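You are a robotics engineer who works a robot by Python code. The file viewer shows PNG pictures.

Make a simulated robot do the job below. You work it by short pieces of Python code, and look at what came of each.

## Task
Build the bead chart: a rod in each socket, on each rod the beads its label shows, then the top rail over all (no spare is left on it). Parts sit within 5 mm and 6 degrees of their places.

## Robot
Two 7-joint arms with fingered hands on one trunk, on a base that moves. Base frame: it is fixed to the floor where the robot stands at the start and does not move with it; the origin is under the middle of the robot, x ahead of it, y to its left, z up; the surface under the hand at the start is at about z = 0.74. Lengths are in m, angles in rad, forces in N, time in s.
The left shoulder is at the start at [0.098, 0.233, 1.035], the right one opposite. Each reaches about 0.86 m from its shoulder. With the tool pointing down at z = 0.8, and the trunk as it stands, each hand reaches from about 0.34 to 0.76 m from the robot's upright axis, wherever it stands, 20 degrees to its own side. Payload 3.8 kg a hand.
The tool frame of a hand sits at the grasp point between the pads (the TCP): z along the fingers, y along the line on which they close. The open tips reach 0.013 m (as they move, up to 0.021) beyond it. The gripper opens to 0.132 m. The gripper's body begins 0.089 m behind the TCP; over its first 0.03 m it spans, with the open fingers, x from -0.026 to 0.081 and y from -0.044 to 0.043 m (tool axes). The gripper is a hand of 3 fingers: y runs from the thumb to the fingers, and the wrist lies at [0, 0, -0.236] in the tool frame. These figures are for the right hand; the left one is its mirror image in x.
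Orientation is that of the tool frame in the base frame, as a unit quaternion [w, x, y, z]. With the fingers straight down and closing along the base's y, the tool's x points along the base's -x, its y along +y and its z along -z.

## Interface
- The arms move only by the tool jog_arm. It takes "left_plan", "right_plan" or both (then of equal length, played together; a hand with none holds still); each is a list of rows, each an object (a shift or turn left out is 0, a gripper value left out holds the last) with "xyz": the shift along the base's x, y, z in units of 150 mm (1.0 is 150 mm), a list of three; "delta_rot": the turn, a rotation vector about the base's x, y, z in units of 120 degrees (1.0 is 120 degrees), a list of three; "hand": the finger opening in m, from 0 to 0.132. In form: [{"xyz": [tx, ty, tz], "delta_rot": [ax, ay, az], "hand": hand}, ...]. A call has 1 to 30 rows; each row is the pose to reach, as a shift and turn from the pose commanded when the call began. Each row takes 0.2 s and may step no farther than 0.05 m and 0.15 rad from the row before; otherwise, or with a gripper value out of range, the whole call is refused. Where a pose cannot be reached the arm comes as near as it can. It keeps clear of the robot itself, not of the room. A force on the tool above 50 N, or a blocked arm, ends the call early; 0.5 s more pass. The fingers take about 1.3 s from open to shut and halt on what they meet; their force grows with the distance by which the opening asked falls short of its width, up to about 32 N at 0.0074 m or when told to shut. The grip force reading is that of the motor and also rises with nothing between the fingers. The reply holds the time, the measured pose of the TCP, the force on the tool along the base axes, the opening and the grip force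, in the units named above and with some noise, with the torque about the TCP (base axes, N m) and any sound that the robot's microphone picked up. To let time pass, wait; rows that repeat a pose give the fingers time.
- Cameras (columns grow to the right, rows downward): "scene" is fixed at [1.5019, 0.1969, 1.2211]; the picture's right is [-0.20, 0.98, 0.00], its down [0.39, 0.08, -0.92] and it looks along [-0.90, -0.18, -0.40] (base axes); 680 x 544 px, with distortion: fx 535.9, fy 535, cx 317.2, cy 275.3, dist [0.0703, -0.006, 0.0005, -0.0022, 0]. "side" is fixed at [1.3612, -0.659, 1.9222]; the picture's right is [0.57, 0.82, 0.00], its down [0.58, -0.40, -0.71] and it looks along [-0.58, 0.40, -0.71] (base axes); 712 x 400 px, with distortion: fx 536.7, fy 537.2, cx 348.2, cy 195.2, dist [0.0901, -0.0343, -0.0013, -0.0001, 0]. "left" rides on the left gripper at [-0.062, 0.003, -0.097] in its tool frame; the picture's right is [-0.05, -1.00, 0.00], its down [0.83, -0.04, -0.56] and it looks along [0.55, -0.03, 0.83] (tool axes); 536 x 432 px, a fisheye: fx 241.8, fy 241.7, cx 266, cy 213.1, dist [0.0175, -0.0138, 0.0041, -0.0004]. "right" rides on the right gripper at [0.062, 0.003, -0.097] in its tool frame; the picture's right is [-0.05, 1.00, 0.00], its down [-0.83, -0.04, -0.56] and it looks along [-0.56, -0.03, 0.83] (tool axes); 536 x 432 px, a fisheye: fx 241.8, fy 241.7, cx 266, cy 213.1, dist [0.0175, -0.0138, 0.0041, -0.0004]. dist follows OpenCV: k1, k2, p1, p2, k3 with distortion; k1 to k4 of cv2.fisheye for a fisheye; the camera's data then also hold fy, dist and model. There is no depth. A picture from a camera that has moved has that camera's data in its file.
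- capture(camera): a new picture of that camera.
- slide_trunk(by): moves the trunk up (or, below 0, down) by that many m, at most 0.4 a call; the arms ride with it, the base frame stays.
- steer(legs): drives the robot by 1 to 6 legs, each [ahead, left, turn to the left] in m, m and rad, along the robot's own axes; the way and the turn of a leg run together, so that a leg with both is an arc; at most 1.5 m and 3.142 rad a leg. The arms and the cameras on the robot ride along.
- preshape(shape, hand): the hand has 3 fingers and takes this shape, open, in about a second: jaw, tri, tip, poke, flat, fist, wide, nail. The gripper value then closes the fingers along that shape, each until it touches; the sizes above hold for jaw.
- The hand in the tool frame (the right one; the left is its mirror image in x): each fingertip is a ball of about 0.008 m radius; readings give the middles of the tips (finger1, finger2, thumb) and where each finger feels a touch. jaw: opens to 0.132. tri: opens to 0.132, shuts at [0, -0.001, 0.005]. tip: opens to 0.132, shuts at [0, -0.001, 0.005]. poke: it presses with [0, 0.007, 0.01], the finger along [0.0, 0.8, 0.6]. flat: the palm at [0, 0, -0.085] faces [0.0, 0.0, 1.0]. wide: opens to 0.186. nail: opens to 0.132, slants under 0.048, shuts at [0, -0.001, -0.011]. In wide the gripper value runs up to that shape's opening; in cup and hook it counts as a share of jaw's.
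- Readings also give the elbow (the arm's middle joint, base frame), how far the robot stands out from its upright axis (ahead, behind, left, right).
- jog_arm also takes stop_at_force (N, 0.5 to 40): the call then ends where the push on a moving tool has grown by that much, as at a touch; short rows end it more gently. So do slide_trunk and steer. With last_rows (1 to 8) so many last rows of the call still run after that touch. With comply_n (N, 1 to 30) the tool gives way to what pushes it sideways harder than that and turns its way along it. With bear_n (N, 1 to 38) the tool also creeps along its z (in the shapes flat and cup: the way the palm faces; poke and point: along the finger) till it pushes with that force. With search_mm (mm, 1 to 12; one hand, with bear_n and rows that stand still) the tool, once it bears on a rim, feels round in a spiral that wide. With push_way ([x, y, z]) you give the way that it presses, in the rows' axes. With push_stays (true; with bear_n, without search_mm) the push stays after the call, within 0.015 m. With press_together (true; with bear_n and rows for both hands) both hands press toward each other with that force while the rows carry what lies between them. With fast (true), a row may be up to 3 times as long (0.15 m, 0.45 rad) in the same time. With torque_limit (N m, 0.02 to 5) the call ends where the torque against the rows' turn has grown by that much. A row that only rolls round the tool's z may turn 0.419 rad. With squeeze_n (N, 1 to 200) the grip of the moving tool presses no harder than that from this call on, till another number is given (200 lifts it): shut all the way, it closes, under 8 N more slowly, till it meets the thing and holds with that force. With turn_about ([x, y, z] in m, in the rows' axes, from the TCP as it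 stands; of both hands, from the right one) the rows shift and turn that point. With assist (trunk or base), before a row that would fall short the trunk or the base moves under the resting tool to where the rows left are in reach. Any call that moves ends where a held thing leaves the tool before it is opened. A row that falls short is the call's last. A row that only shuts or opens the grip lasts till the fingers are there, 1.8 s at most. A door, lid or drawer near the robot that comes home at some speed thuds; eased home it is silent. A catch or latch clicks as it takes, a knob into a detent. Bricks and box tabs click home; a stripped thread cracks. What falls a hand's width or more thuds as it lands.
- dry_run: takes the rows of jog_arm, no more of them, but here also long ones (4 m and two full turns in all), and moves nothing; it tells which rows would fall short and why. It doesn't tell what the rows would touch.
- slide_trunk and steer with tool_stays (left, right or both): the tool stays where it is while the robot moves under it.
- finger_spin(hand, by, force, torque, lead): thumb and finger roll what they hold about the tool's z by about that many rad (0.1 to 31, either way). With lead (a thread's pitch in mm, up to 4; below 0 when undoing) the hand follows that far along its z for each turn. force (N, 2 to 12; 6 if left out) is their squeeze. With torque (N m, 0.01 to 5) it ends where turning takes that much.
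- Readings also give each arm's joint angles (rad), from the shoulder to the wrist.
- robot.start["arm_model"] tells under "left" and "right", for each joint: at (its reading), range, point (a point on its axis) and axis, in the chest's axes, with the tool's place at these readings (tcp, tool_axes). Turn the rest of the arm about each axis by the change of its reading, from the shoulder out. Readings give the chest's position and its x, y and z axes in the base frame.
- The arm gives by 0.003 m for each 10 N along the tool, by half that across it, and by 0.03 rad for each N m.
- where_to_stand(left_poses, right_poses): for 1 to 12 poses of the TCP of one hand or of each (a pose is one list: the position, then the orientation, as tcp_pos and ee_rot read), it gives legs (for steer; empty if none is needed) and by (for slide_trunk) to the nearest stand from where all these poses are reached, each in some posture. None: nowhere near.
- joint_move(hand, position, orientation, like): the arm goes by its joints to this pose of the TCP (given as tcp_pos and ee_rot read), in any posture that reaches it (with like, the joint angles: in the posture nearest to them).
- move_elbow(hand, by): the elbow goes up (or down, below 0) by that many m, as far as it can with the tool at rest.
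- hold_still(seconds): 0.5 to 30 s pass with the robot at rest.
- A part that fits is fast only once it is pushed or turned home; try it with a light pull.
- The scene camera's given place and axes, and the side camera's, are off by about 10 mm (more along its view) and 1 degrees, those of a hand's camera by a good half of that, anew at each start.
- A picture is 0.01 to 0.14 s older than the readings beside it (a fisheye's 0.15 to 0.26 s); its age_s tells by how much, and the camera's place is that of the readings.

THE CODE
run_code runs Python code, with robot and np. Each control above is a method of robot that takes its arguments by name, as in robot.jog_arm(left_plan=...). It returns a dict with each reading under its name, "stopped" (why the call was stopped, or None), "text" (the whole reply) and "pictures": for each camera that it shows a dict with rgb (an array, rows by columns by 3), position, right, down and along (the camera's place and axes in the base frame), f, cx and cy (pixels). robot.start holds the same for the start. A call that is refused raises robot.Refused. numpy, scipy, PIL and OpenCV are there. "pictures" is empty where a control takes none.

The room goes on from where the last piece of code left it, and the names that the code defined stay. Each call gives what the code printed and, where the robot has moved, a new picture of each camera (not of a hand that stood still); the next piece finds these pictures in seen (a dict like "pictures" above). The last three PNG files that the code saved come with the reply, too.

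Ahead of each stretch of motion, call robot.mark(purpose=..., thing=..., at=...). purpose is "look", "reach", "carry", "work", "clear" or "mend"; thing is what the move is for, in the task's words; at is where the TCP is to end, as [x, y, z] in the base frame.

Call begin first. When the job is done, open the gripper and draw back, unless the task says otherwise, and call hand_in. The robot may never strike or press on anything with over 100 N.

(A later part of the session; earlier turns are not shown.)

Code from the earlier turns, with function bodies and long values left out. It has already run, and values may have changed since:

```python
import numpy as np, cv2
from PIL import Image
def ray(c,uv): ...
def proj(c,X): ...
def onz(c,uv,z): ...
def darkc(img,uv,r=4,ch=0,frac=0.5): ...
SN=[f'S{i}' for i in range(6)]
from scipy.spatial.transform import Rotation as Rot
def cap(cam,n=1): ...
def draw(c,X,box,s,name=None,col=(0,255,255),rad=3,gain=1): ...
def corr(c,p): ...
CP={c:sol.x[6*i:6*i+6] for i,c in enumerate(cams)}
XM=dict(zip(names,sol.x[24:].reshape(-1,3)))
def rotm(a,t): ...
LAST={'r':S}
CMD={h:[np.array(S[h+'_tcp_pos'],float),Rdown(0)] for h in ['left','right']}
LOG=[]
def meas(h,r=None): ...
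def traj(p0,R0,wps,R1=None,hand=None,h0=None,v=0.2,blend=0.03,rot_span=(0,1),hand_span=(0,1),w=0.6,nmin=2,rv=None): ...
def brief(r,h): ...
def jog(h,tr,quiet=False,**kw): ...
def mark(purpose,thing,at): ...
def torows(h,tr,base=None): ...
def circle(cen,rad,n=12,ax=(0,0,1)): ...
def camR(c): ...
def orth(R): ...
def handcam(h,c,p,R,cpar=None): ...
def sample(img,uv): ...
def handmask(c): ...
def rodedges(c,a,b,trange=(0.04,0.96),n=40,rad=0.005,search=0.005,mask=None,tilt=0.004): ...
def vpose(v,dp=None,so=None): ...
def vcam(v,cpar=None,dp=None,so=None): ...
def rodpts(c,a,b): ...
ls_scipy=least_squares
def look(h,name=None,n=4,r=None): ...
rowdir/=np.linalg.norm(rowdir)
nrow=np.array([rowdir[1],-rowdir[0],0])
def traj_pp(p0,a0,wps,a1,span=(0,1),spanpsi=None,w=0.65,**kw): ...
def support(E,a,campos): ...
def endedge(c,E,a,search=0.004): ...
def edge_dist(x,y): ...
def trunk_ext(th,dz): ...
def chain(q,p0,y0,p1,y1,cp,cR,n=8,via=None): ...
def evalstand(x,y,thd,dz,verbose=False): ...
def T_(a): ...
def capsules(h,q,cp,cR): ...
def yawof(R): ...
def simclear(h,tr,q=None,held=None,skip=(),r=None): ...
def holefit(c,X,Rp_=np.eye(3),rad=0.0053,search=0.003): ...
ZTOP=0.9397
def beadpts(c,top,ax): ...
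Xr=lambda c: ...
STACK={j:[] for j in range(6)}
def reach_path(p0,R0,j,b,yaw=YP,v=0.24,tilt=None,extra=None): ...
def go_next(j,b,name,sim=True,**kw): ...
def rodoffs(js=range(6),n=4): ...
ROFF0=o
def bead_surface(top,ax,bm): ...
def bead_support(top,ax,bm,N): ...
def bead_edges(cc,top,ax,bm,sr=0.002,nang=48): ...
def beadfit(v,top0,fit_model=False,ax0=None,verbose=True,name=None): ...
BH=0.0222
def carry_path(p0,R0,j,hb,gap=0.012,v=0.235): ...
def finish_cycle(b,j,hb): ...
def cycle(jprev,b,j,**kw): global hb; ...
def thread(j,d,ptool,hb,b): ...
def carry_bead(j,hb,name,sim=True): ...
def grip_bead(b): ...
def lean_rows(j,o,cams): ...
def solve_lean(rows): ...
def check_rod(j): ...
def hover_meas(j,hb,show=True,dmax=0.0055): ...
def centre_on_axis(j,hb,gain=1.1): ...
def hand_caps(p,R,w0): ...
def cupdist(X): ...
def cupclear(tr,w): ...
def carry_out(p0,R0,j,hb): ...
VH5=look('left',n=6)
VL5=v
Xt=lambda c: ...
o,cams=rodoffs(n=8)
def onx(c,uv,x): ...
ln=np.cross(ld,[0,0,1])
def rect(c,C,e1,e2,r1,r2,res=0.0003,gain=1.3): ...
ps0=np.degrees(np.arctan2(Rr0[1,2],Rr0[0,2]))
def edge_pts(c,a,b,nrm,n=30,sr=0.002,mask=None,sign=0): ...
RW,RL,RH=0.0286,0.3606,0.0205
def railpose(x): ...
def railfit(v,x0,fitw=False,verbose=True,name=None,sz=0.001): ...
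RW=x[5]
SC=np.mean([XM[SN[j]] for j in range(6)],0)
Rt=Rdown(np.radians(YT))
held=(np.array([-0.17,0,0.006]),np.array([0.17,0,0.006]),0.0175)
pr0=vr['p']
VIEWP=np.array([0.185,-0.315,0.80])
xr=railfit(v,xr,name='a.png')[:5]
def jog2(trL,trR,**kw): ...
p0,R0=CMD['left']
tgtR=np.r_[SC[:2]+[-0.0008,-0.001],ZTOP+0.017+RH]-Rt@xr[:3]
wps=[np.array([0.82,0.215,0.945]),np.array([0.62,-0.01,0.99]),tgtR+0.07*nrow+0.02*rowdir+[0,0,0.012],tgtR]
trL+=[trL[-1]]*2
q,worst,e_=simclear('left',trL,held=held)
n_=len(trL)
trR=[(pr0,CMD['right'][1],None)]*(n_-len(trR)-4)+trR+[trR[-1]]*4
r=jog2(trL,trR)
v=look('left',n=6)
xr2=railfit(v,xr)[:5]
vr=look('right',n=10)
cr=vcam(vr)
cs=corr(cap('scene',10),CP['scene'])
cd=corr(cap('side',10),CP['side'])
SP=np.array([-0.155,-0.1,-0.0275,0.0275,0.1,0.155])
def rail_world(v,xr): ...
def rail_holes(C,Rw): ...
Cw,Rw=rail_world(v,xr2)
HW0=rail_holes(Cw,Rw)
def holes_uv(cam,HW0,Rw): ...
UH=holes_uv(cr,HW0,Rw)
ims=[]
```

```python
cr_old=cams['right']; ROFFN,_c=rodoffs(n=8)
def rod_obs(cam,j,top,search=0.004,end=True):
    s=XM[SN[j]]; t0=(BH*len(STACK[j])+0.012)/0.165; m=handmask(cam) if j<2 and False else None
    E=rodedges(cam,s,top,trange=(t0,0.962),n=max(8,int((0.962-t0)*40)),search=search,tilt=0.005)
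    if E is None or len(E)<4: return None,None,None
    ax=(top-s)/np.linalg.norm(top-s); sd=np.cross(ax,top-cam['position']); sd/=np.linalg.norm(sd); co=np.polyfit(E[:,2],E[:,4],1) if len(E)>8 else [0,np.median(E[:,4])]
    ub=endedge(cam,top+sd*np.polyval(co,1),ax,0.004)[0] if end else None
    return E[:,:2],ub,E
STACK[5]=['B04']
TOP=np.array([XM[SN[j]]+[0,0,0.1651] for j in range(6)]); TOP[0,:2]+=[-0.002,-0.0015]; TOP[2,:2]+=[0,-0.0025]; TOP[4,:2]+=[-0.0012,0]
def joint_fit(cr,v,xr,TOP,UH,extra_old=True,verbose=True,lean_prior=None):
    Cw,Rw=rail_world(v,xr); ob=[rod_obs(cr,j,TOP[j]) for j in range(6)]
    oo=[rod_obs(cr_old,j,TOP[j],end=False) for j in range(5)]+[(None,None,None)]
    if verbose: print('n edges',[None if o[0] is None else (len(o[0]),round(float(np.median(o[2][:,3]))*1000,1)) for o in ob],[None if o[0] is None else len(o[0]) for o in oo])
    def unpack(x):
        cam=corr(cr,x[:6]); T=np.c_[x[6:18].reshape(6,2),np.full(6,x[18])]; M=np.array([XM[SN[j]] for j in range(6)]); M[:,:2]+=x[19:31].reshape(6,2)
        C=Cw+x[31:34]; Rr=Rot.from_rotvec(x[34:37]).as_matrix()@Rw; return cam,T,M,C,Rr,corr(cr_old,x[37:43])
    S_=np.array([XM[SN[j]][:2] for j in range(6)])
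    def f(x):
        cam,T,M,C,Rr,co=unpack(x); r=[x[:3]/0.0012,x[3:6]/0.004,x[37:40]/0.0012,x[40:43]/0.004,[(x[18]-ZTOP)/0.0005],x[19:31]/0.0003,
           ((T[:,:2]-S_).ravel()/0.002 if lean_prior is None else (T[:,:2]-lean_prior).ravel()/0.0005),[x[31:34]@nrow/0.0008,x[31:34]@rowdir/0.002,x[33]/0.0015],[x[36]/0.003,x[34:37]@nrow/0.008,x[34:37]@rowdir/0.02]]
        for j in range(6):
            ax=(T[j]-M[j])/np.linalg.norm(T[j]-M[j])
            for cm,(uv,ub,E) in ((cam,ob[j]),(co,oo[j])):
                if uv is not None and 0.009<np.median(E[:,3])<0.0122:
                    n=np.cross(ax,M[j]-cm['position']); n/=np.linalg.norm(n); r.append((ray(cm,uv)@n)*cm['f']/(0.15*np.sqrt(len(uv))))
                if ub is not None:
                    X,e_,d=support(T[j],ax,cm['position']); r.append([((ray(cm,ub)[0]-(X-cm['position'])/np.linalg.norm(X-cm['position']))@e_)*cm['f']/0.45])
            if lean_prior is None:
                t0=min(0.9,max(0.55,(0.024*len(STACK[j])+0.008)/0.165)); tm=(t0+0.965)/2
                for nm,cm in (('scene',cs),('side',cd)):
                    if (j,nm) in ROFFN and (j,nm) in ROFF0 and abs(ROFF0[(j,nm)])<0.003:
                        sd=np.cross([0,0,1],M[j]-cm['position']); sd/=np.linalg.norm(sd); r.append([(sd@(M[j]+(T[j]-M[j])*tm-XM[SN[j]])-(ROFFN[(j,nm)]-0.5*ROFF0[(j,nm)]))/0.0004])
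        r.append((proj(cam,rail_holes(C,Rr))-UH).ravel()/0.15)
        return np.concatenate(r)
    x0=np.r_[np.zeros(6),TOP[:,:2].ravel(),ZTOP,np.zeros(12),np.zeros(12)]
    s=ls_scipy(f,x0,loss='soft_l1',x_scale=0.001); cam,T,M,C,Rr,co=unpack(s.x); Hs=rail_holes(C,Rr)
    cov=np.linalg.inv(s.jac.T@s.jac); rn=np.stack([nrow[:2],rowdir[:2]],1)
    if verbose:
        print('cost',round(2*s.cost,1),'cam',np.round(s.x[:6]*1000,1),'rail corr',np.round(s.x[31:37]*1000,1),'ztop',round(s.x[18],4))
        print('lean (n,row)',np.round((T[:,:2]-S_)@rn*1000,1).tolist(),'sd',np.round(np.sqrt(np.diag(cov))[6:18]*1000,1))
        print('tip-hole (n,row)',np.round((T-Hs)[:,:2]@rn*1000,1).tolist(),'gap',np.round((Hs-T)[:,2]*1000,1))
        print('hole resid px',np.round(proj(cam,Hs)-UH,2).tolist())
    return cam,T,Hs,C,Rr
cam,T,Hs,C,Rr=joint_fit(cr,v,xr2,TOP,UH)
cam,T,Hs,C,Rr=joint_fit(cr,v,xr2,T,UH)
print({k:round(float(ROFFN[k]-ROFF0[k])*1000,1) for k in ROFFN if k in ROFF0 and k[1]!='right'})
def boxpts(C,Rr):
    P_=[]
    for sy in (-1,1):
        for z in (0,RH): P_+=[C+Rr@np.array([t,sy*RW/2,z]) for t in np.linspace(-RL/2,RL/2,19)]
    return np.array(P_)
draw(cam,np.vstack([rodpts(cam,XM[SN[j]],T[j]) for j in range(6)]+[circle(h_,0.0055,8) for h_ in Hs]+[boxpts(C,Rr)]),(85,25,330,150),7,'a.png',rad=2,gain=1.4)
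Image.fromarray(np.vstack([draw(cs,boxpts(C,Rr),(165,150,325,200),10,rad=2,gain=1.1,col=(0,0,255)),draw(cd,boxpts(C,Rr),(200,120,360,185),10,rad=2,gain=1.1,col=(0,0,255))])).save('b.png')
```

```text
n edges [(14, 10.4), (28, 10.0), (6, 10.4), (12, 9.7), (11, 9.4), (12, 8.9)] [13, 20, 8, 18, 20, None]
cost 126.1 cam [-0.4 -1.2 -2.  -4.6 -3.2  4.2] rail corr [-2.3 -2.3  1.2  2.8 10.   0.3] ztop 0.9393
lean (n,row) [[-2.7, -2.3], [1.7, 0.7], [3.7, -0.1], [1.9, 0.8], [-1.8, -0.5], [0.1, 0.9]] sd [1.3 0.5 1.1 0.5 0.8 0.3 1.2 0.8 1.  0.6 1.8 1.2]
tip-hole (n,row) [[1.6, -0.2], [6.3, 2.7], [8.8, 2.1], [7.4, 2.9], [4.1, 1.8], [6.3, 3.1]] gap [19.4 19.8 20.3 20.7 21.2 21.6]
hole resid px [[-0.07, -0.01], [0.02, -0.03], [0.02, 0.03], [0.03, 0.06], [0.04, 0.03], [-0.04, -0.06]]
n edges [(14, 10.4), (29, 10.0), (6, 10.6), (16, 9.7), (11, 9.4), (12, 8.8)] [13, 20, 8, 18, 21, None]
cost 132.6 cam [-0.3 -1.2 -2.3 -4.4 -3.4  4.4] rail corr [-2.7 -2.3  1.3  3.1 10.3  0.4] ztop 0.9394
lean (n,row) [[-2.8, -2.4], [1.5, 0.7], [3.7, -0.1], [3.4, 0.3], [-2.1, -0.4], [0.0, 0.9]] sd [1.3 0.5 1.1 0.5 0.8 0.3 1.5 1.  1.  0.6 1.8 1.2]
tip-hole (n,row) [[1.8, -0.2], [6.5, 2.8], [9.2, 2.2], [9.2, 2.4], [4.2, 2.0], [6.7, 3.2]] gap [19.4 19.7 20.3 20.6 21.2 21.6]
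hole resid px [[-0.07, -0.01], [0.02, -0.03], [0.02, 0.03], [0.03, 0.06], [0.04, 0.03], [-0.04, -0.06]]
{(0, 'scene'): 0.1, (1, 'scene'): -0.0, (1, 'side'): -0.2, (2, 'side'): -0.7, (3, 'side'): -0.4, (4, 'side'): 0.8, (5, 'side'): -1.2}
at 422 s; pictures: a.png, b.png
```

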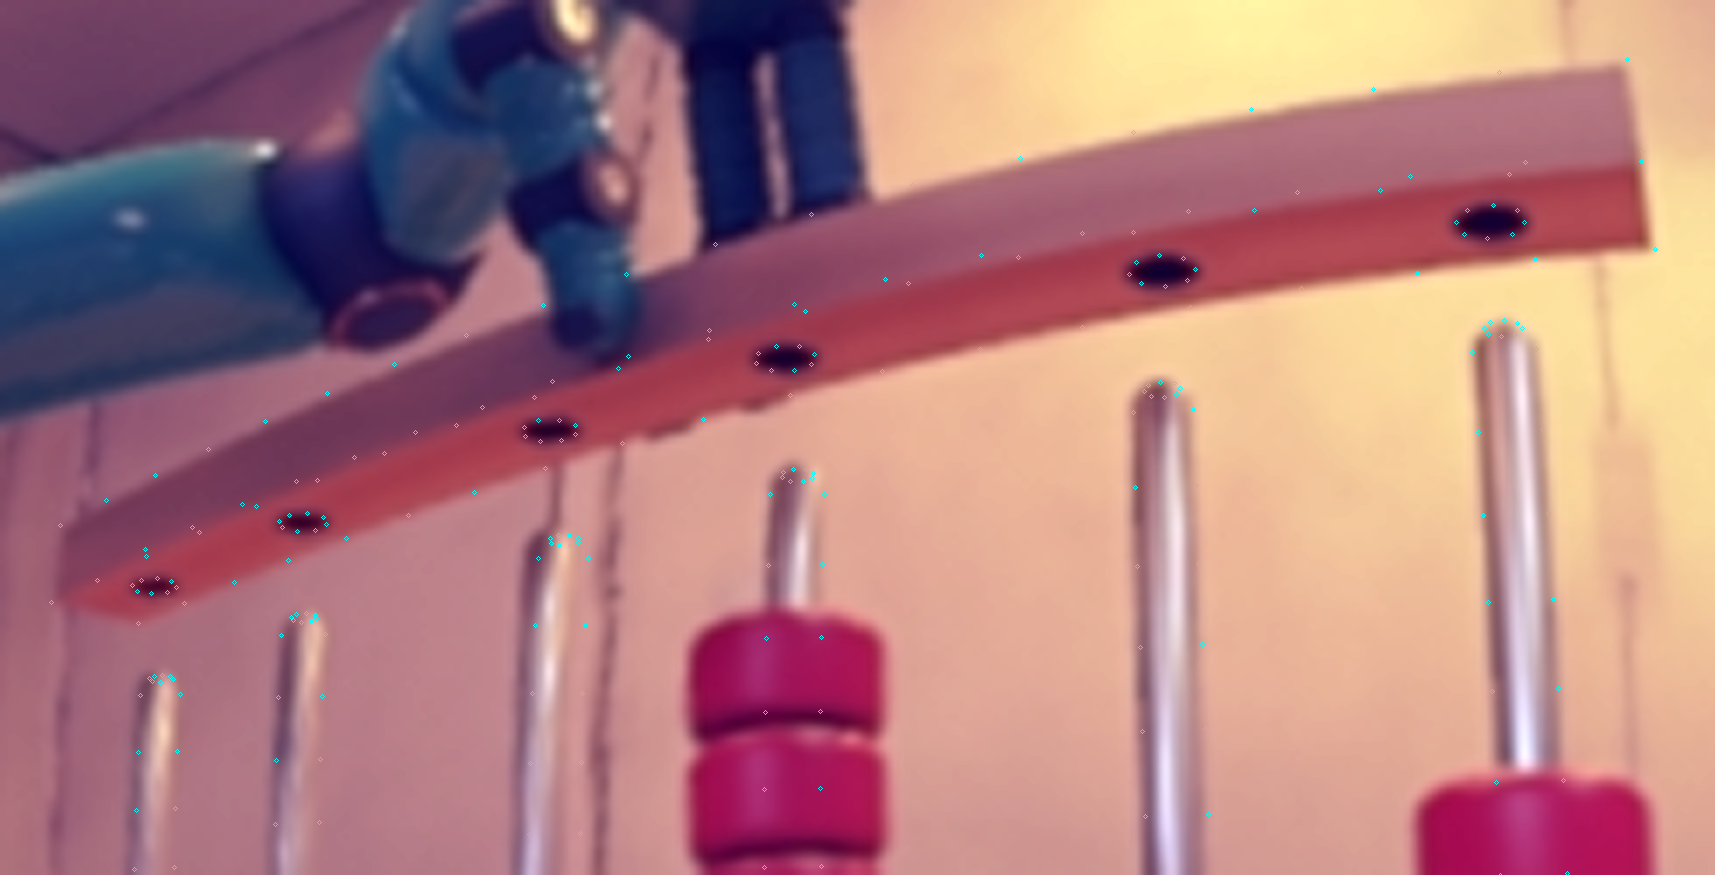

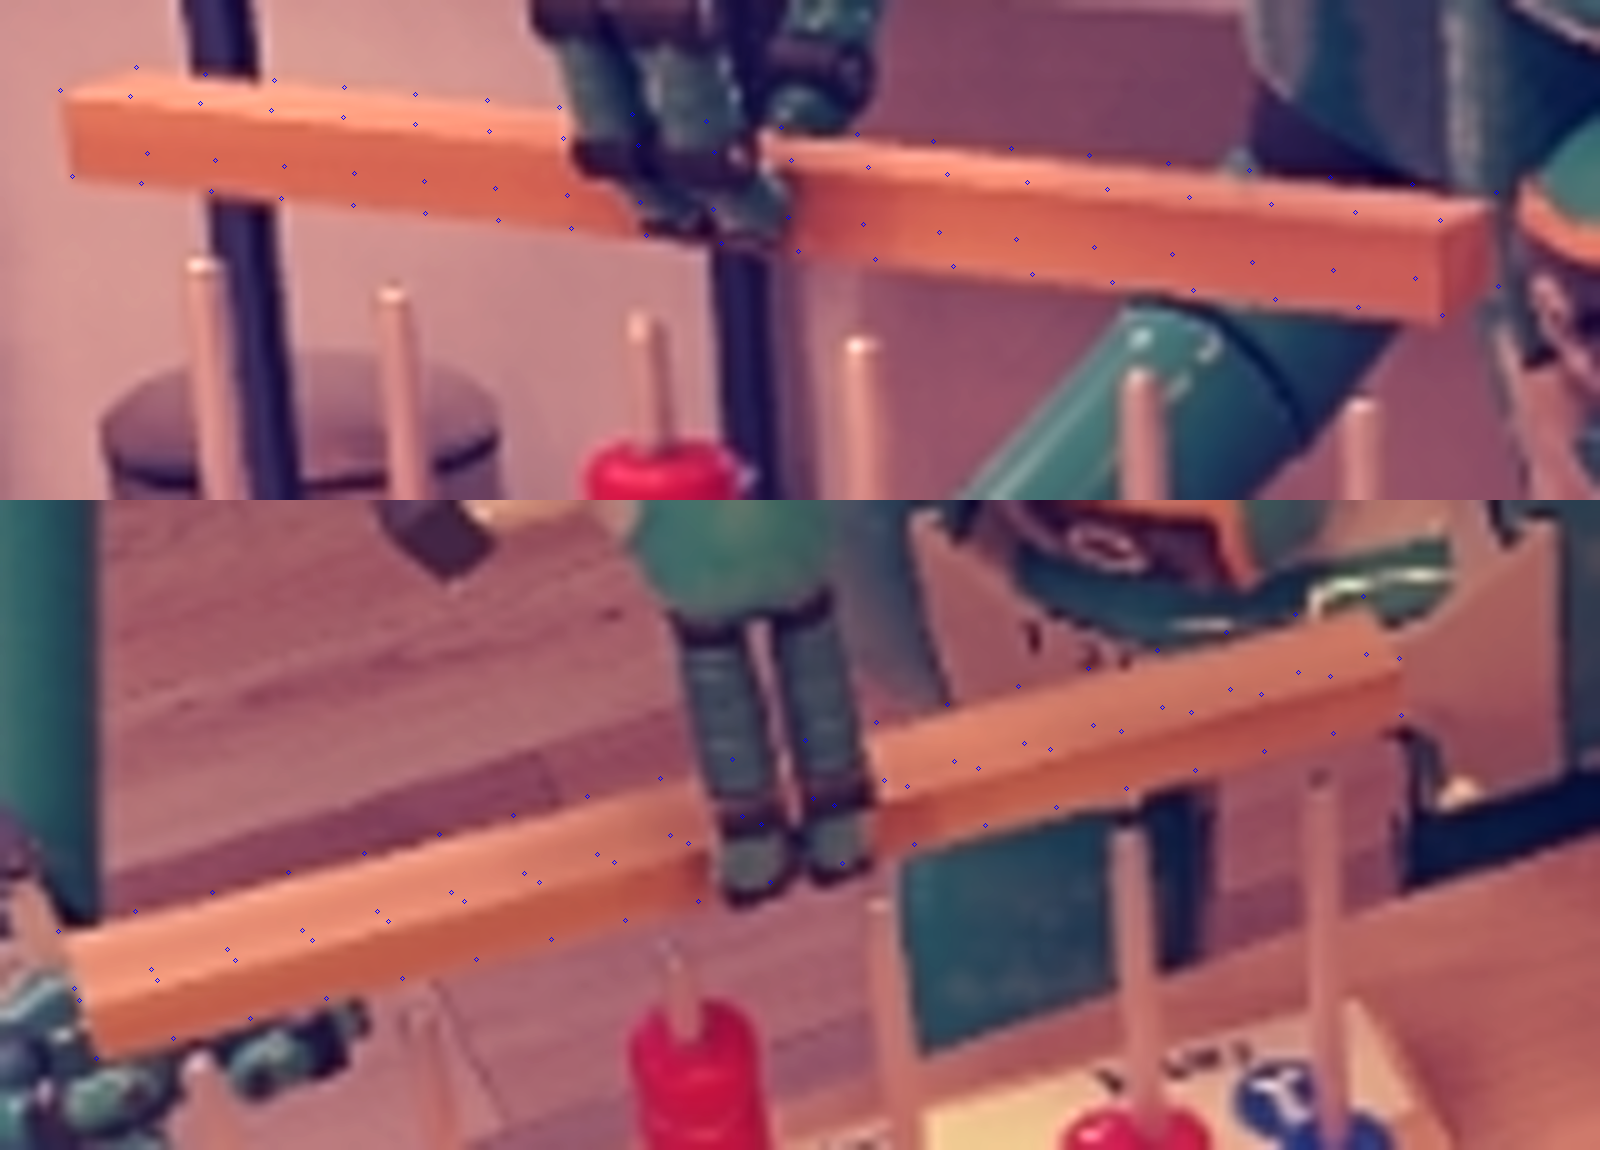

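```python
rn=np.stack([nrow[:2],rowdir[:2]],1)
def top_from(p,R,uv,j,z=ZTOP):
    cam=handcam('left',v['c'],np.array(p),R); X=onz(cam,uv,z)[0]; print('S%d'%j,'lean (n,row)',np.round((X-XM[SN[j]])[:2]@rn*1000,1),'dist',round(np.linalg.norm(X-cam['position']),3)); return X
def logpose(t):
    r_=[l[3] for l in LOG if abs(l[3]['t']-t)<0.06][0]; return meas('left',r_)
top_from(*logpose(239.6),(290,181),0)
top_from(*logpose(353.8),(282,52),1); top_from(*logpose(338.4),(286,32),1); top_from(*logpose(287.9),(286,17),1); top_from(*logpose(350.8),(275,63),1)
top_from(*logpose(387.8),(290.3,13.7),3); top_from(*logpose(370.6),(299,41),3)
top_from(*vpose(VH5),(220+365/7-0.5,623/7-0.5),4); top_from(*vpose(VL5),(286.5,203),4)
# rail edges in the right, scene and side cameras
Cw,Rw=rail_world(v,xr2); Cw=Cw-0.001*rowdir
def rail_edge_obs(cam,C,Rr,which,rh,sr):
    out=[]
    for (sy,z,ranges) in which:
        for t0,t1 in ranges:
            a=C+Rr@np.array([t0,sy*RW/2,z*rh]); b=C+Rr@np.array([t1,sy*RW/2,z*rh]); nr=np.cross(Rr[:,0],(a+b)/2-cam['position']); nr/=np.linalg.norm(nr)
            E=edge_pts(cam,a,b,nr,n=int((t1-t0)/0.008),sr=sr)
            if len(E): out.append((sy,z,proj(cam,E)))
    return out
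print(Rw[:,1],nrow)
both=[(-0.17,-0.035),(0.04,0.17)]
EO={'right':rail_edge_obs(cr,Cw+[0,0,0.001],Rw,[(-1,0,[(-0.17,-0.06),(0.1,0.17)]),(-1,1,both),(1,1,both)],RH,0.003),
    'scene':rail_edge_obs(cs,Cw,Rw,[(-1,0,both),(1,0,both),(1,1,both)],RH,0.002),'side':rail_edge_obs(cd,Cw,Rw,[(-1,0,both),(1,0,both),(1,1,[(-0.12,-0.035),(0.04,0.17)])],RH,0.003)}
def showuv(cam,uvs,box,s_,gain):
    im=draw(cam,None,box,s_,gain=gain)
    for u in uvs:
        q_=(u-[box[0],box[1]]+0.5)*s_-0.5; cv2.circle(im,(int(round(q_[0])),int(round(q_[1]))),2,(0,255,255),1)
    return im
Image.fromarray(np.vstack([showuv(cr,np.vstack([e[2] for e in EO['right']]),(90,25,320,120),7,1.4)[:,:1600],showuv(cs,np.vstack([e[2] for e in EO['scene']]),(165,150,325,190),10,1.1),showuv(cd,np.vstack([e[2] for e in EO['side']]),(200,125,360,180),10,1.1)])).save('a.png')
```

```text
S0 lean (n,row) [-1.6 -1. ] dist 0.022
S1 lean (n,row) [0.  1.1] dist 0.06
S1 lean (n,row) [0.4 2.1] dist 0.039
S1 lean (n,row) [-0.4  2.2] dist 0.021
S1 lean (n,row) [-0.7  0.6] dist 0.122
S3 lean (n,row) [0.6 0.8] dist 0.02
S3 lean (n,row) [1.3 1.5] dist 0.02
S4 lean (n,row) [-0.6  0. ] dist 0.122
S4 lean (n,row) [-0.8  0.3] dist 0.023
[ 0.9703 -0.2419  0.0025] [ 0.9688 -0.2479  0.    ]
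at 422 s; pictures: a.png
```

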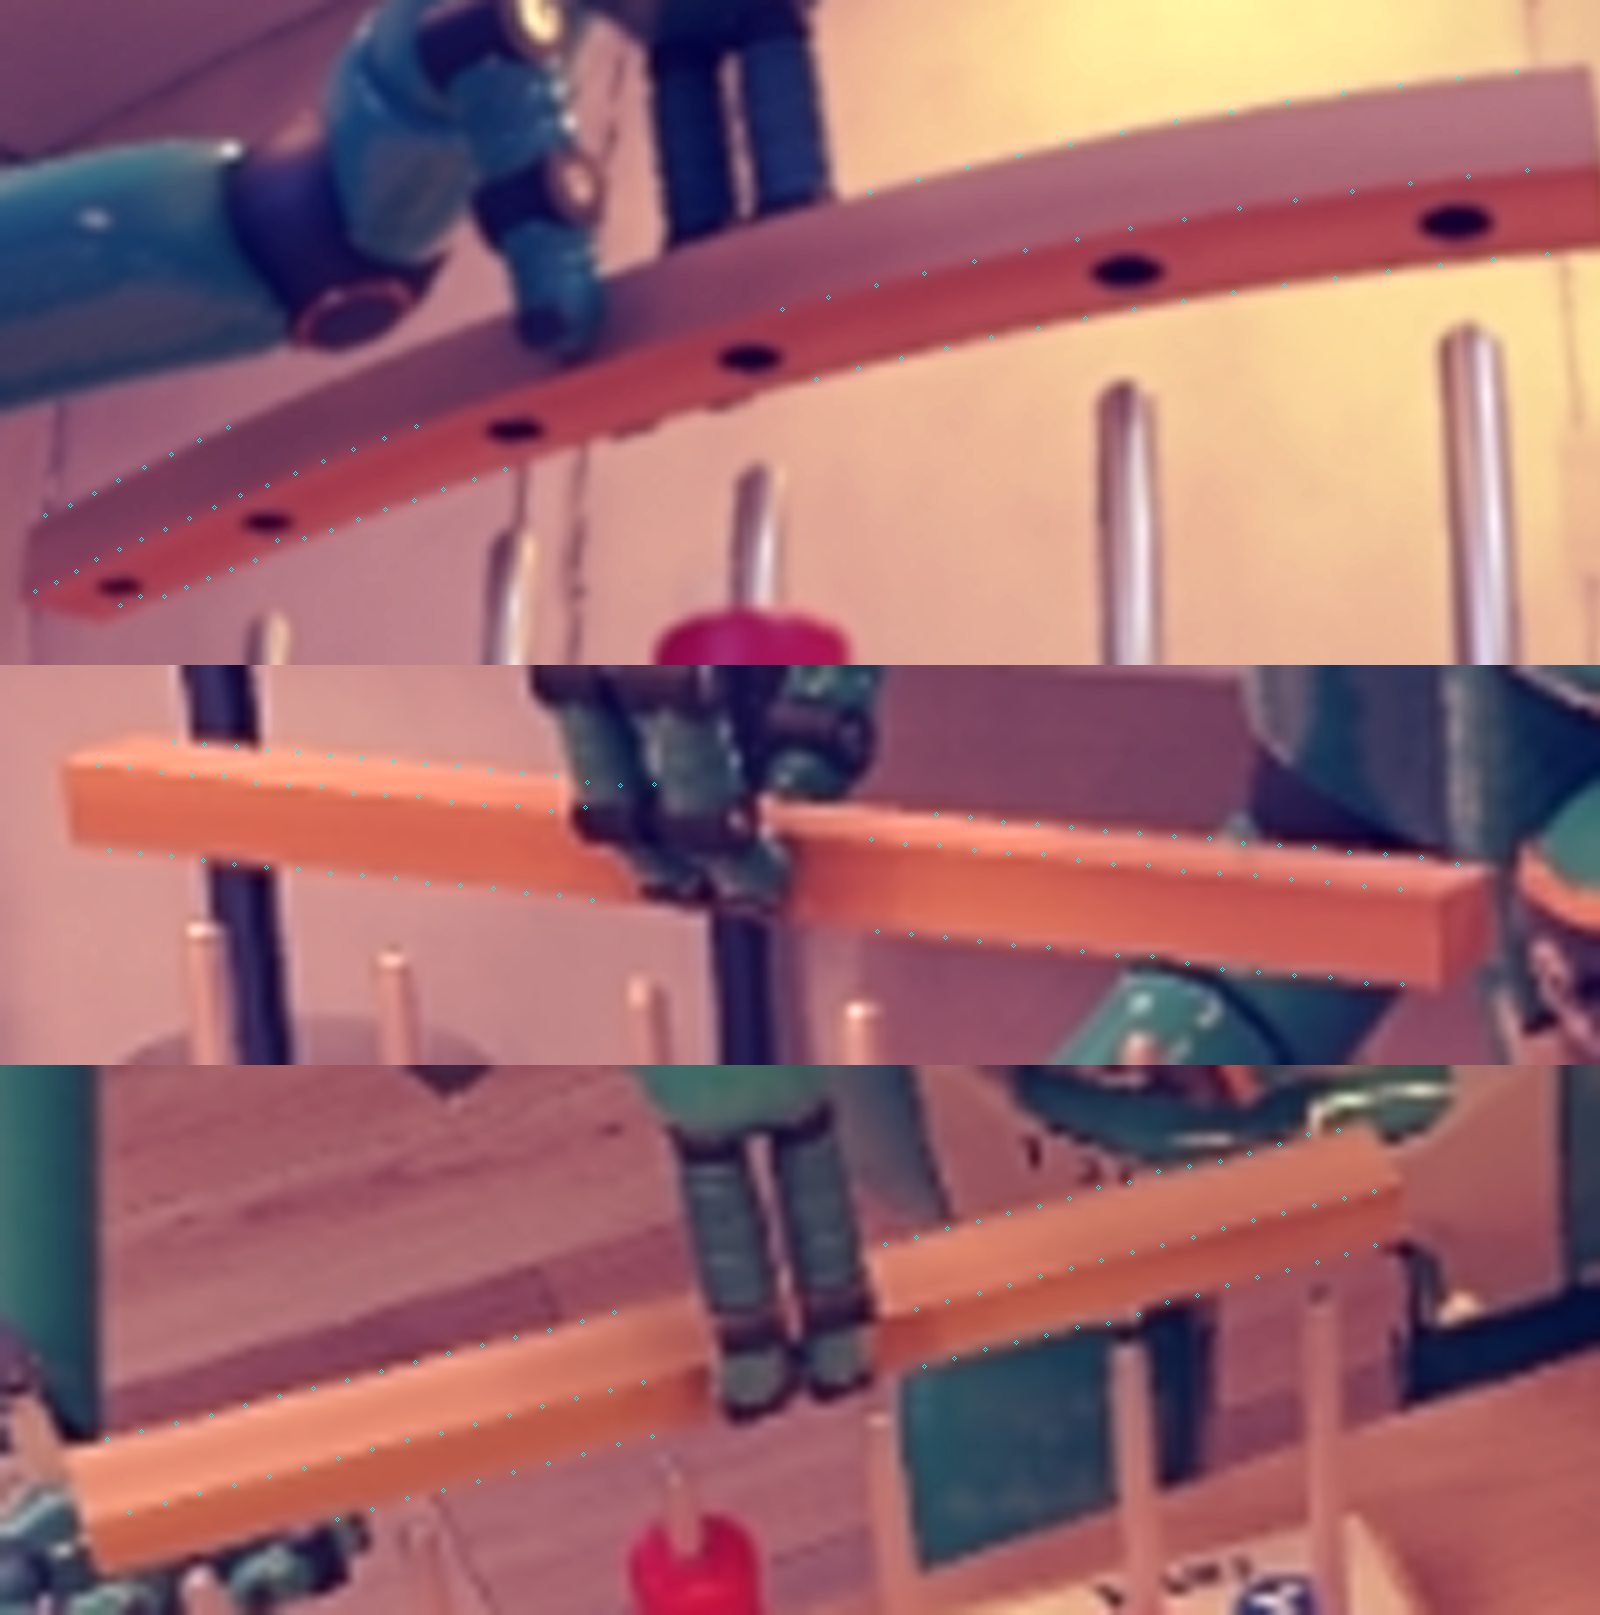

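```python
LN=np.array([[-1.7,-2.0],[-0.2,0.5],[1.0,-2.4],[0.8,0.3],[-0.7,-0.5],[0.0,0.6]])*0.001
TIP=np.array([np.r_[XM[SN[j]][:2]+rn@LN[j],ZTOP] for j in range(6)])
def rod_centre_right(cam,j,tip,t0=None,t1=0.965):
    """centre line of the rod from its colour against the wall"""
    s=XM[SN[j]]; t0=max(0.8,(BH*len(STACK[j])+0.012)/0.165) if t0 is None else t0; ax=(tip-s)/np.linalg.norm(tip-s); sd=np.cross(ax,tip-cam['position']); sd/=np.linalg.norm(sd)
    o=np.arange(-0.014,0.014,0.0001); img=cam['rgb'].astype(np.float32)
    pr=np.mean([sample(img,proj(cam,s+(tip-s)*t+o[:,None]*sd)) for t in np.linspace(t0,t1,15)],0)
    return o,pr,s+(tip-s)*(t0+t1)/2,sd
import matplotlib
```

```text
Traceback (most recent call last):
  File "code161", line 9, in <module>
    import matplotlib
ModuleNotFoundError: No module named 'matplotlib'
at 422 s; pictures: none, as the robot has not moved
```

```python
def plotprof(cam,name):
    W=280; im=np.full((330,W*6,3),255,np.uint8)
    for j in range(6):
        o,pr,X,sd=rod_centre_right(cam,j,TIP[j]); x0=(5-j)*W
        for k,col in enumerate(((255,0,0),(0,160,0),(0,0,255))):
            pts=np.c_[x0+(0.014-o)/0.028*W,320-pr[:,k]*1.25].astype(np.int32); cv2.polylines(im,[pts],False,col,1)
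        ch=(pr[:,2]/pr[:,0]); pts=np.c_[x0+(0.014-o)/0.028*W,320-(ch-0.4)*400].astype(np.int32); cv2.polylines(im,[pts],False,(0,0,0),1)
        for t in (-0.005,0,0.005): cv2.line(im,(int(x0+(0.014-t)/0.028*W),0),(int(x0+(0.014-t)/0.028*W),330),(170,170,170),1)
        cv2.putText(im,f'S{j}',(x0+5,15),0,0.5,(0,0,0))
    Image.fromarray(im).save(name)
plotprof(cr,'a.png')
```

```text
at 422 s; pictures: a.png
```

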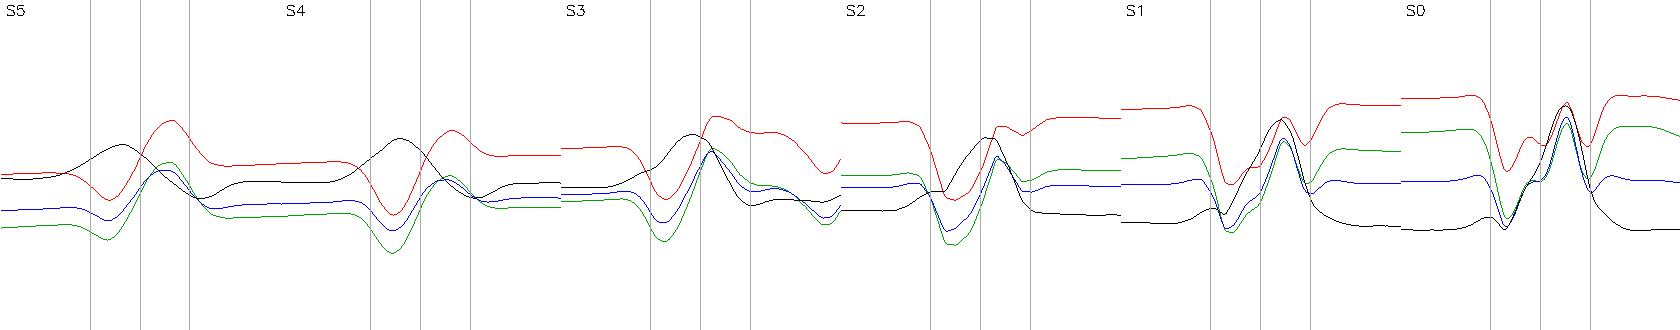

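```python
def rod_lat(cam,j):
    """offset (m, along sd) of the rod's centre from TIP, from its dark left edge"""
    o,pr,X,sd=rod_centre_right(cam,j,TIP[j]); y=pr[:,0]; k=np.argmin(np.where((o>0)&(o<0.007),y,999)); bg=np.median(y[o>0.0105]); h=(y[k]+bg)/2; i=k+np.argmax(y[k:]>h)
    return X+sd*(o[i]-0.0049-0.0003*(j>=2)),sd
def rail_fit(cr,v,xr,UH,EO=None,x_prev=None,verbose=True,tips=range(6),rh0=0.02,srh=0.002):
    Cw,Rw=rail_world(v,xr); lat=[(j,*rod_lat(cr,j)) for j in tips]; lat=[(j,ray(cr,proj(cr,X))[0],X[2]) for j,X,sd in lat]
    ends=[(j,endedge(cr,TIP[j],np.array([0,0,1.]),0.003)[0]) for j in tips if j<3]
    def unpack(x): return corr(cr,x[:6]),Cw+x[6:9],Rot.from_rotvec(x[9]*rowdir+x[10]*nrow+x[11]*np.array([0,0,1.])).as_matrix()@Rw,x[12],x[13]
    def f(x):
        cam,C,Rr,rh,er=unpack(x)
        r=[x[:3]/0.001,x[3:6]/0.003,[x[6:9]@nrow/0.0006,x[6:9]@rowdir/0.002,x[8]/0.001,x[9]/0.03,x[10]/0.006,x[11]/0.002,(rh-rh0)/srh,(er-0.3)/0.2]]
        Hs=C+Rr[:,2]*rh+SP[:,None]*Rr[:,0]; r.append((proj(cam,Hs)-UH).ravel()/0.15)
        Rc=orth(camR(cam))@orth(camR(cr)).T
        for j,d,z in lat:
            s=XM[SN[j]]; n=np.cross(TIP[j]-s,s-cam['position']); n/=np.linalg.norm(n); L=np.linalg.norm(TIP[j]-cam['position']); r.append([(Rc@d)@n*L/0.0005])
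        for j,ub in ends:
            if ub is not None:
                X,e_,d=support(TIP[j],np.array([0,0,1.]),cam['position']); r.append([(((ray(cam,ub)[0]-(X-cam['position'])/np.linalg.norm(X-cam['position']))@e_)*cam['f']+er)/0.5])
        for nm,cm in (('right',cam),('scene',cs),('side',cd)):
            if EO is None or nm not in EO: continue
            for sy,z,uv in EO[nm]:
                a=C+Rr@np.array([0,sy*0.028/2,z*rh]); n=np.cross(Rr[:,0],a-cm['position']); n/=np.linalg.norm(n); n*=np.sign(n[2]); res=ray(cm,uv)@n*cm['f']
                if nm=='right': res=res+er*(1 if z==0 else (-1 if sy==1 else 0))
                else: res=res-x[14+(nm=='side')]
                r.append(res/(0.12*np.sqrt(len(uv))))
        r.append(x[14:16]/0.3)
        return np.concatenate(r)
    s=ls_scipy(f,np.r_[np.zeros(12),rh0,0.3,0,0],loss='soft_l1',x_scale=[0.001]*13+[0.3]*3); cam,C,Rr,rh,er=unpack(s.x); Hs=C+Rr[:,2]*rh+SP[:,None]*Rr[:,0]
    sd=np.sqrt(np.diag(np.linalg.inv(s.jac.T@s.jac)))
    if verbose:
        print('cost',round(2*s.cost,1),'cam',np.round(s.x[:6]*1000,1),'rail shift n,row,z',np.round(np.array([s.x[6:9]@nrow,s.x[6:9]@rowdir,s.x[8]])*1000,1),'roll,pitch,yaw deg',np.round(np.degrees(s.x[9:12]),2),'sd',np.round(np.degrees(sd[9:12]),2),'rh',round(rh*1000,2),'er',np.round(s.x[13:],2))
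        print('tip-hole (n,row)',np.round((TIP-Hs)[:,:2]@rn*1000,1).tolist(),'gap',np.round((Hs-TIP)[:,2]*1000,1))
    return cam,C,Rr,rh,Hs
EO['scene']=[e for e in EO['scene']]
cam,C,Rr,rh,Hs=rail_fit(cr,v,xr2,UH,EO)
print('down axis',Rr[:,2],'row axis',Rr[:,0])
```

```text
cost 45.3 cam [-0.1 -0.5  0.1  0.5 -0.8  0.2] rail shift n,row,z [ 0.  -2.5  1. ] roll,pitch,yaw deg [ 1.23 -0.09 -0.05] sd [0.35 0.06 0.09] rh 20.23 er [ 0.34 -0.32 -0.32]
tip-hole (n,row) [[1.3, -0.1], [3.1, 2.3], [4.7, -0.4], [4.8, 2.1], [3.7, 1.6], [4.7, 2.5]] gap [19.3 19.6 20.  20.2 20.6 20.9]
down axis [-0.0172  0.0095 -0.9998] row axis [0.2429 0.97   0.0051]
at 422 s; pictures: none, as the robot has not moved
```

```python
rows=[]
for h,tr,kw,r_ in LOG:
    if h in('left','both') and not r_['stopped']:
        e_=(np.array(r_['left_tcp_pos'])-tr[-1][0])*1000; rows.append([r_['t'],len(tr),*e_,*((np.array(r_['chest position'])-[0.166,0.0768,1.065])*1000),np.degrees(np.arctan2(r_['chest axes'][0][1],r_['chest axes'][0][0]))+37,(np.linalg.norm(tr[-1][0]-tr[0][0]))*1000])
rows=np.array(rows); np.set_printoptions(linewidth=200,suppress=True); print(np.round(rows,1)); print(np.round(np.corrcoef(rows[:,2:9].T)[:3,3:],2), rows[:,2:9].std(0))
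```

```text
[[162.4  12.    2.6   1.   -1.8  -0.3   0.5   0.    0.1 302.7]
 [163.7   5.    0.1  -0.2  -1.1  -0.5  -0.2   2.2   0.1  33. ]
 [165.4   2.    0.2  -0.2  -0.9  -0.5  -0.2   2.2   0.1   0. ]
 [169.3  19.    0.5  -1.7   1.5   0.1   0.5  -0.3   0.1 627.6]
 [174.    9.   -0.4  -0.5   1.3   0.1   0.5  -0.3   0.1 103.9]
 [175.3   1.   -0.4  -0.5   1.4   0.1   0.5  -0.3   0.1   0. ]
 [180.3  24.   -0.6   1.3   0.1  -0.2   0.6   2.4   0.1 660.7]
 [181.6   1.   -0.5   1.5   0.4  -0.2   0.6   2.4   0.1   0. ]
 [186.   21.   -0.5   1.1  -1.6  -0.9  -0.4   1.1   0.1 679.9]
 [190.7   9.   -1.1   1.   -1.1  -0.9  -0.4   1.1   0.1 100.9]
 [191.9   1.   -1.1   1.1  -0.8  -0.9  -0.4   1.1   0.1   0. ]
 [196.9  24.    0.6   0.1   1.2   0.3   0.   -1.    0.1 686.6]
 [198.2   1.    0.5   0.3   1.5   0.2   0.   -1.    0.1   0. ]
 [202.6  21.    1.5   1.6   2.1   0.3   0.4  -0.3   0.1 703.8]
 [207.4   9.    0.9   1.2  -0.2   0.3   0.3  -0.3   0.1 104.2]
 [208.5   1.    0.7   1.2  -0.    0.2   0.3  -0.3   0.1   0. ]
 [213.4  24.   -0.3   1.2   0.    0.3  -0.5   2.    0.1 665.8]
 [214.7   1.    0.7   0.9   1.6   0.3  -0.5   2.    0.1   0. ]
 [219.   20.    1.7   2.   -2.1  -0.2   0.2   0.9   0.1 682.1]
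 [223.6   9.   -1.2   0.3  -0.9  -0.2   0.2   0.9   0.1  99.5]
 [224.7   1.   -0.9  -0.2   0.3  -0.2   0.2   0.9   0.1   0. ]
 [229.4  23.    0.8  -0.4  -1.2   0.    0.3  -1.9   0.1 636.8]
 [231.    1.    0.7  -0.6  -0.7   0.    0.3  -1.9   0.1   0. ]
 [235.   19.    3.7  -1.9  -0.3   0.2   0.3   1.6   0.1 607.6]
 [239.6   9.   -0.4   1.7  -1.1   0.1   0.3   1.6   0.1  98.3]
 [240.9   1.   -0.7   1.7  -0.7   0.1   0.3   1.6   0.1   0. ]
 [245.9  24.    0.4   0.9  -0.3   0.2   0.2   1.2   0.1 668.9]
 [247.2   1.    1.5   0.4   0.4   0.2   0.3   1.2   0.1   0. ]
 [251.   18.   -2.4   0.9  -0.2   0.3   0.3   1.4   0.1 582.5]
 [255.7   9.    0.3  -0.2  -0.8  -0.4   1.1   3.2   0.1 100.4]
 [257.    1.    0.6  -0.4  -0.4  -0.5   1.1   3.2   0.1   0. ]
 [261.5  22.    0.5  -0.7   0.8   0.   -0.3   0.6   0.1 608.1]
 [262.9   1.    0.6  -0.7   0.9  -0.1  -0.4   0.6   0.1   0. ]
 [267.   20.   -0.1  -0.8  -0.9  -0.1  -0.3   0.8   0.1 672.6]
 [271.7   9.    3.1  -0.8  -0.9   0.   -0.5   0.1   0.1  99.6]
 [272.8   1.    2.7  -0.6  -0.5   0.   -0.4   0.1   0.1   0. ]
 [277.7  23.    0.7  -0.3   0.3   0.    0.   -0.5   0.1 624.8]
 [279.2   1.    0.7  -0.3   0.1   0.1   0.   -0.5   0.1   0. ]
 [283.3  20.   -0.6  -0.6   0.7  -0.9  -0.3  -1.1   0.1 641.6]
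 [287.9   9.   -1.5  -0.1   0.   -0.9  -0.3  -1.1   0.1  99.2]
 [289.1   1.   -1.4  -0.1   0.2  -0.9  -0.2  -1.1   0.1   0. ]
 [294.3  25.    1.2   1.    0.8   0.8  -1.2   0.6   0.1 704.4]
 [296.    1.    1.2   0.8   1.1   0.8  -1.2   0.6   0.1   0. ]
 [300.3  21.   -1.1  -1.9   5.   -0.6   0.1   2.    0.1 721.9]
 [305.    9.   -0.2   0.6   1.7  -0.3   0.    1.9   0.1  99.5]
 [306.1   1.   -0.3   0.6   1.9  -0.3  -0.1   1.8   0.1   0. ]
 [311.1  24.    0.5   2.4   0.3  -1.2  -0.6   0.4   0.1 676.7]
 [312.6   1.    0.6   2.    0.7  -1.2  -0.6   0.4   0.1   0. ]
 [317.1  21.    0.4  -0.4   1.1  -0.3   0.    1.1   0.1 690.5]
 [321.7   9.    0.3   0.4  -1.4   1.1  -1.   -3.4   0.1  98.7]
 [322.8   1.    0.5   0.1  -1.1   1.   -1.   -3.4   0.1   0. ]
 [328.3  26.    1.7  -0.1   1.8  -0.8   0.4  -0.7   0.1 751.8]
 [329.8   2.    1.7   0.4   1.2  -0.7   0.4  -0.7   0.1   0. ]
 [334.4  22.    1.2   2.3   0.5   0.    0.4   0.3   0.1 771.4]
 [338.4   8.   -0.9  -0.3  -0.4   0.    0.4   0.3   0.1  82.1]
 [339.6   1.   -1.   -0.4  -0.5   0.    0.4   0.3   0.1   0. ]
 [344.8  25.    0.3  -0.5  -0.7   0.    0.4   0.1   0.1 730.8]
 [346.3   1.    0.3  -0.7  -0.7   0.    0.4   0.1   0.1   0. ]
 [350.8  22.   -0.5   0.9   0.2   1.    0.   -2.3   0.1 747. ]
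 [353.8   6.    0.6  -0.5   0.5   1.   -0.1  -2.3   0.1  59.2]
 [354.9   1.    0.6  -0.5   0.5   1.    0.   -2.3   0.1   0. ]
 [360.3  26.    0.3   0.4  -1.3   1.    0.   -2.5   0.1 815.3]
 [361.8   2.    0.7  -0.7  -0.7   1.    0.   -2.5   0.1   0. ]
 [366.1  21.    1.3   0.7  -0.9  -0.1  -0.4   0.4   0.1 710.3]
 [370.6   9.    0.8  -2.2  -0.8  -0.2  -0.4   0.9   0.1  99. ]
 [371.9   1.    0.5  -2.   -0.9  -0.3  -0.4   0.9   0.1   0. ]
 [376.8  24.    1.   -0.7  -1.2   0.2  -0.2  -2.5   0.1 667. ]
 [378.4   1.    1.2  -0.8  -0.7   0.1  -0.3  -2.5   0.1   0. ]
 [382.7  21.   -0.8  -3.4   0.7   1.9  -0.2  -0.1   0.1 686.6]
 [387.3   9.    1.7   1.    2.2   1.9  -0.2   0.2   0.1  99.4]
 [387.8   2.    1.4   1.   -0.2   1.8  -0.2   0.2   0.1   0. ]
 [389.1   1.    1.4   1.1  -0.1   1.8  -0.2   0.2   0.1   0. ]
 [394.4  25.    0.7  -0.3  -0.2  -0.4  -0.2  -1.8   0.1 591.9]
 [395.9   2.    1.2  -0.1   0.7  -0.3  -0.2  -1.9   0.1   0. ]
 [400.   20.    1.6   2.   -0.3  -0.2  -0.7  -2.9   0.1 559.7]
 [404.6   9.    0.5  -1.4  -0.3  -0.2  -0.8  -2.9   0.1  99.3]
 [405.2   2.    1.3   0.9   0.5  -0.2  -0.8  -2.9   0.1   0. ]
 [406.5   1.    1.4   0.8   0.6  -0.2  -0.8  -2.9   0.1   0. ]
 [410.6  20.    3.7  -1.8   0.1   0.4  -0.7  -4.1   0.1 571.4]
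 [413.3   2.   -0.6   0.4  -0.8  -1.1  -0.8  -3.4   0.1   0. ]
 [414.3   4.   -0.1   1.4  -0.1  -1.1  -0.8  -3.4   0.1   6. ]
 [415.4   2.   -0.1   1.4  -0.2  -1.   -0.8  -3.4   0.1   0. ]
 [417.    6.   -0.7   1.8  -0.1  -0.9  -0.8  -3.4   0.1  57. ]
 [422.4  27.   -2.2   2.8   2.4  -0.9  -0.9  -3.9   0.1 693.2]]
[[ 0.27 -0.05 -0.11 -0.08]
 [-0.18 -0.13 -0.   -0.07]
 [ 0.02  0.01  0.05 -0.16]] [1.1338 1.1484 1.1196 0.6857 0.4886 1.8099 0.0021]
at 422 s; pictures: none, as the robot has not moved
```

```python
from scipy.optimize import minimize
def best_shift(Hs,js=range(6),yaw=True):
    D=(TIP-Hs)[:,:2]@rn; js=list(js)
    def res(x): return np.linalg.norm(D-np.c_[x[0]-x[2]*SP*(1 if yaw else 0),np.full(6,x[1])],axis=1)[js]
    s=minimize(lambda y:(((res(y*[1e-3,1e-3,1e-2])*1000)**6).sum())**(1/6),np.r_[D.mean(0)*1000,0],method='Nelder-Mead',options=dict(xatol=1e-3,fatol=1e-4))
    x=s.x*[1e-3,1e-3,1e-2]; x[2]*=yaw; print('shift n,row',np.round(x[:2]*1000,1),'yaw deg',round(np.degrees(x[2]),2),'left over',np.round(res(x)*1000,1),'now',np.round(np.linalg.norm(D,axis=1)*1000,1))
    return x
x=best_shift(Hs)
p,R=vpose(v); RAILT=(R.T@(C-p),R.T@Rr); RH=rh; print('rail in tool',RAILT[0]*1000,np.degrees(Rot.from_matrix(RAILT[1]).as_rotvec()))
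xr=np.r_[RAILT[0],xr2[3],xr2[4]]
# wanted rail pose
ex=rotm([0,0,1],x[2])@np.r_[Rr[:2,0],0]; ex/=np.linalg.norm(ex); ez=np.array([0,0,-1.]); Rwant=np.stack([ex,np.cross(ez,ex),ez],1)
Hc=Hs.mean(0)+np.r_[rn@x[:2],0]; Hc[2]=ZTOP+0.0045; Cwant=Hc-ez*RH
Rtool=Rwant@RAILT[1].T; ptool=Cwant-Rtool@RAILT[0]
p0,R0=CMD['left']; eR=Rot.from_matrix(R@R0.T).as_rotvec(); print('cmd change',np.round((ptool-p0)*1000,1),np.round(np.degrees(Rot.from_matrix(Rtool@R0.T).as_rotvec()),2),'present err',np.round((p-p0)*1000,1),np.round(eR,4))
pc=ptool-np.r_[0.3*(p-p0)[:2]+0.7*np.array([0.0004,0.0001]),0]; Rc=Rot.from_rotvec(-0.5*eR).as_matrix()@Rtool
tr=traj(p0,R0,[pc],Rc,v=0.03,nmin=4); tr+=[tr[-1]]*2
r=jog('left',tr)
def rail_measure(show=True,tips=range(6)):
    global v,cr,UH,cam,C,Rr,Hs,xr2,cs,cd
    v=look('left',n=6); xr2=railfit(v,xr)[:5]; xr2[0]=RAILT[0][0]; xr2[2]=RAILT[0][2]
    cr=vcam(look('right',n=10)); Cw,Rw=rail_world(v,xr2); return Cw,Rw
Cw,Rw=rail_measure(); draw(cr,None,(85,35,330,135),7,'a.png',gain=1.5);
```

```text
shift n,row [3.8 1. ] yaw deg -0.5 left over [1.6 1.3 1.8 1.4 1.2 1.6] now [1.3 3.9 4.7 5.2 4.  5.3]
rail in tool [-3.3428  0.2598 -5.5679] [ 1.2272  0.3745 -0.0259]
cmd change [  1.2   2.2 -13.6] [-0.67 -1.09 -0.23] present err [-2.5  2.1  2.1] [-0.002  -0.002   0.0048]
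t=423.8 left p=[ 0.3527 -0.1953  0.9589] err_mm=[-1.5  1.8  0.1] rot_err=[0.002 0.006 0.002] F=[0.8, -0.3, -1.6] T=[0.0, 0.01, 0.02] w=0.0244 gf=15.8 stop=None
    left_mean force: [-0.13, 0.25, -1.77] | left_touch: [[-0.0116, 0.0136, 0.0052], [0.0123, 0.0145, 0.0053], [0.0003, -0.014, 0.0044]] | right_mean force: [-0.05, 0.38, 0.3] | left joints allow a turn about the tool's z of: [2.094, -4.363]
rail in tool [-2.93  0.27 -4.51] yaw,pitch deg [-0.05  0.66] w 28.27 [45, 36] 7 med res 0.12
at 424 s; pictures: scene, left, side, a.png
```

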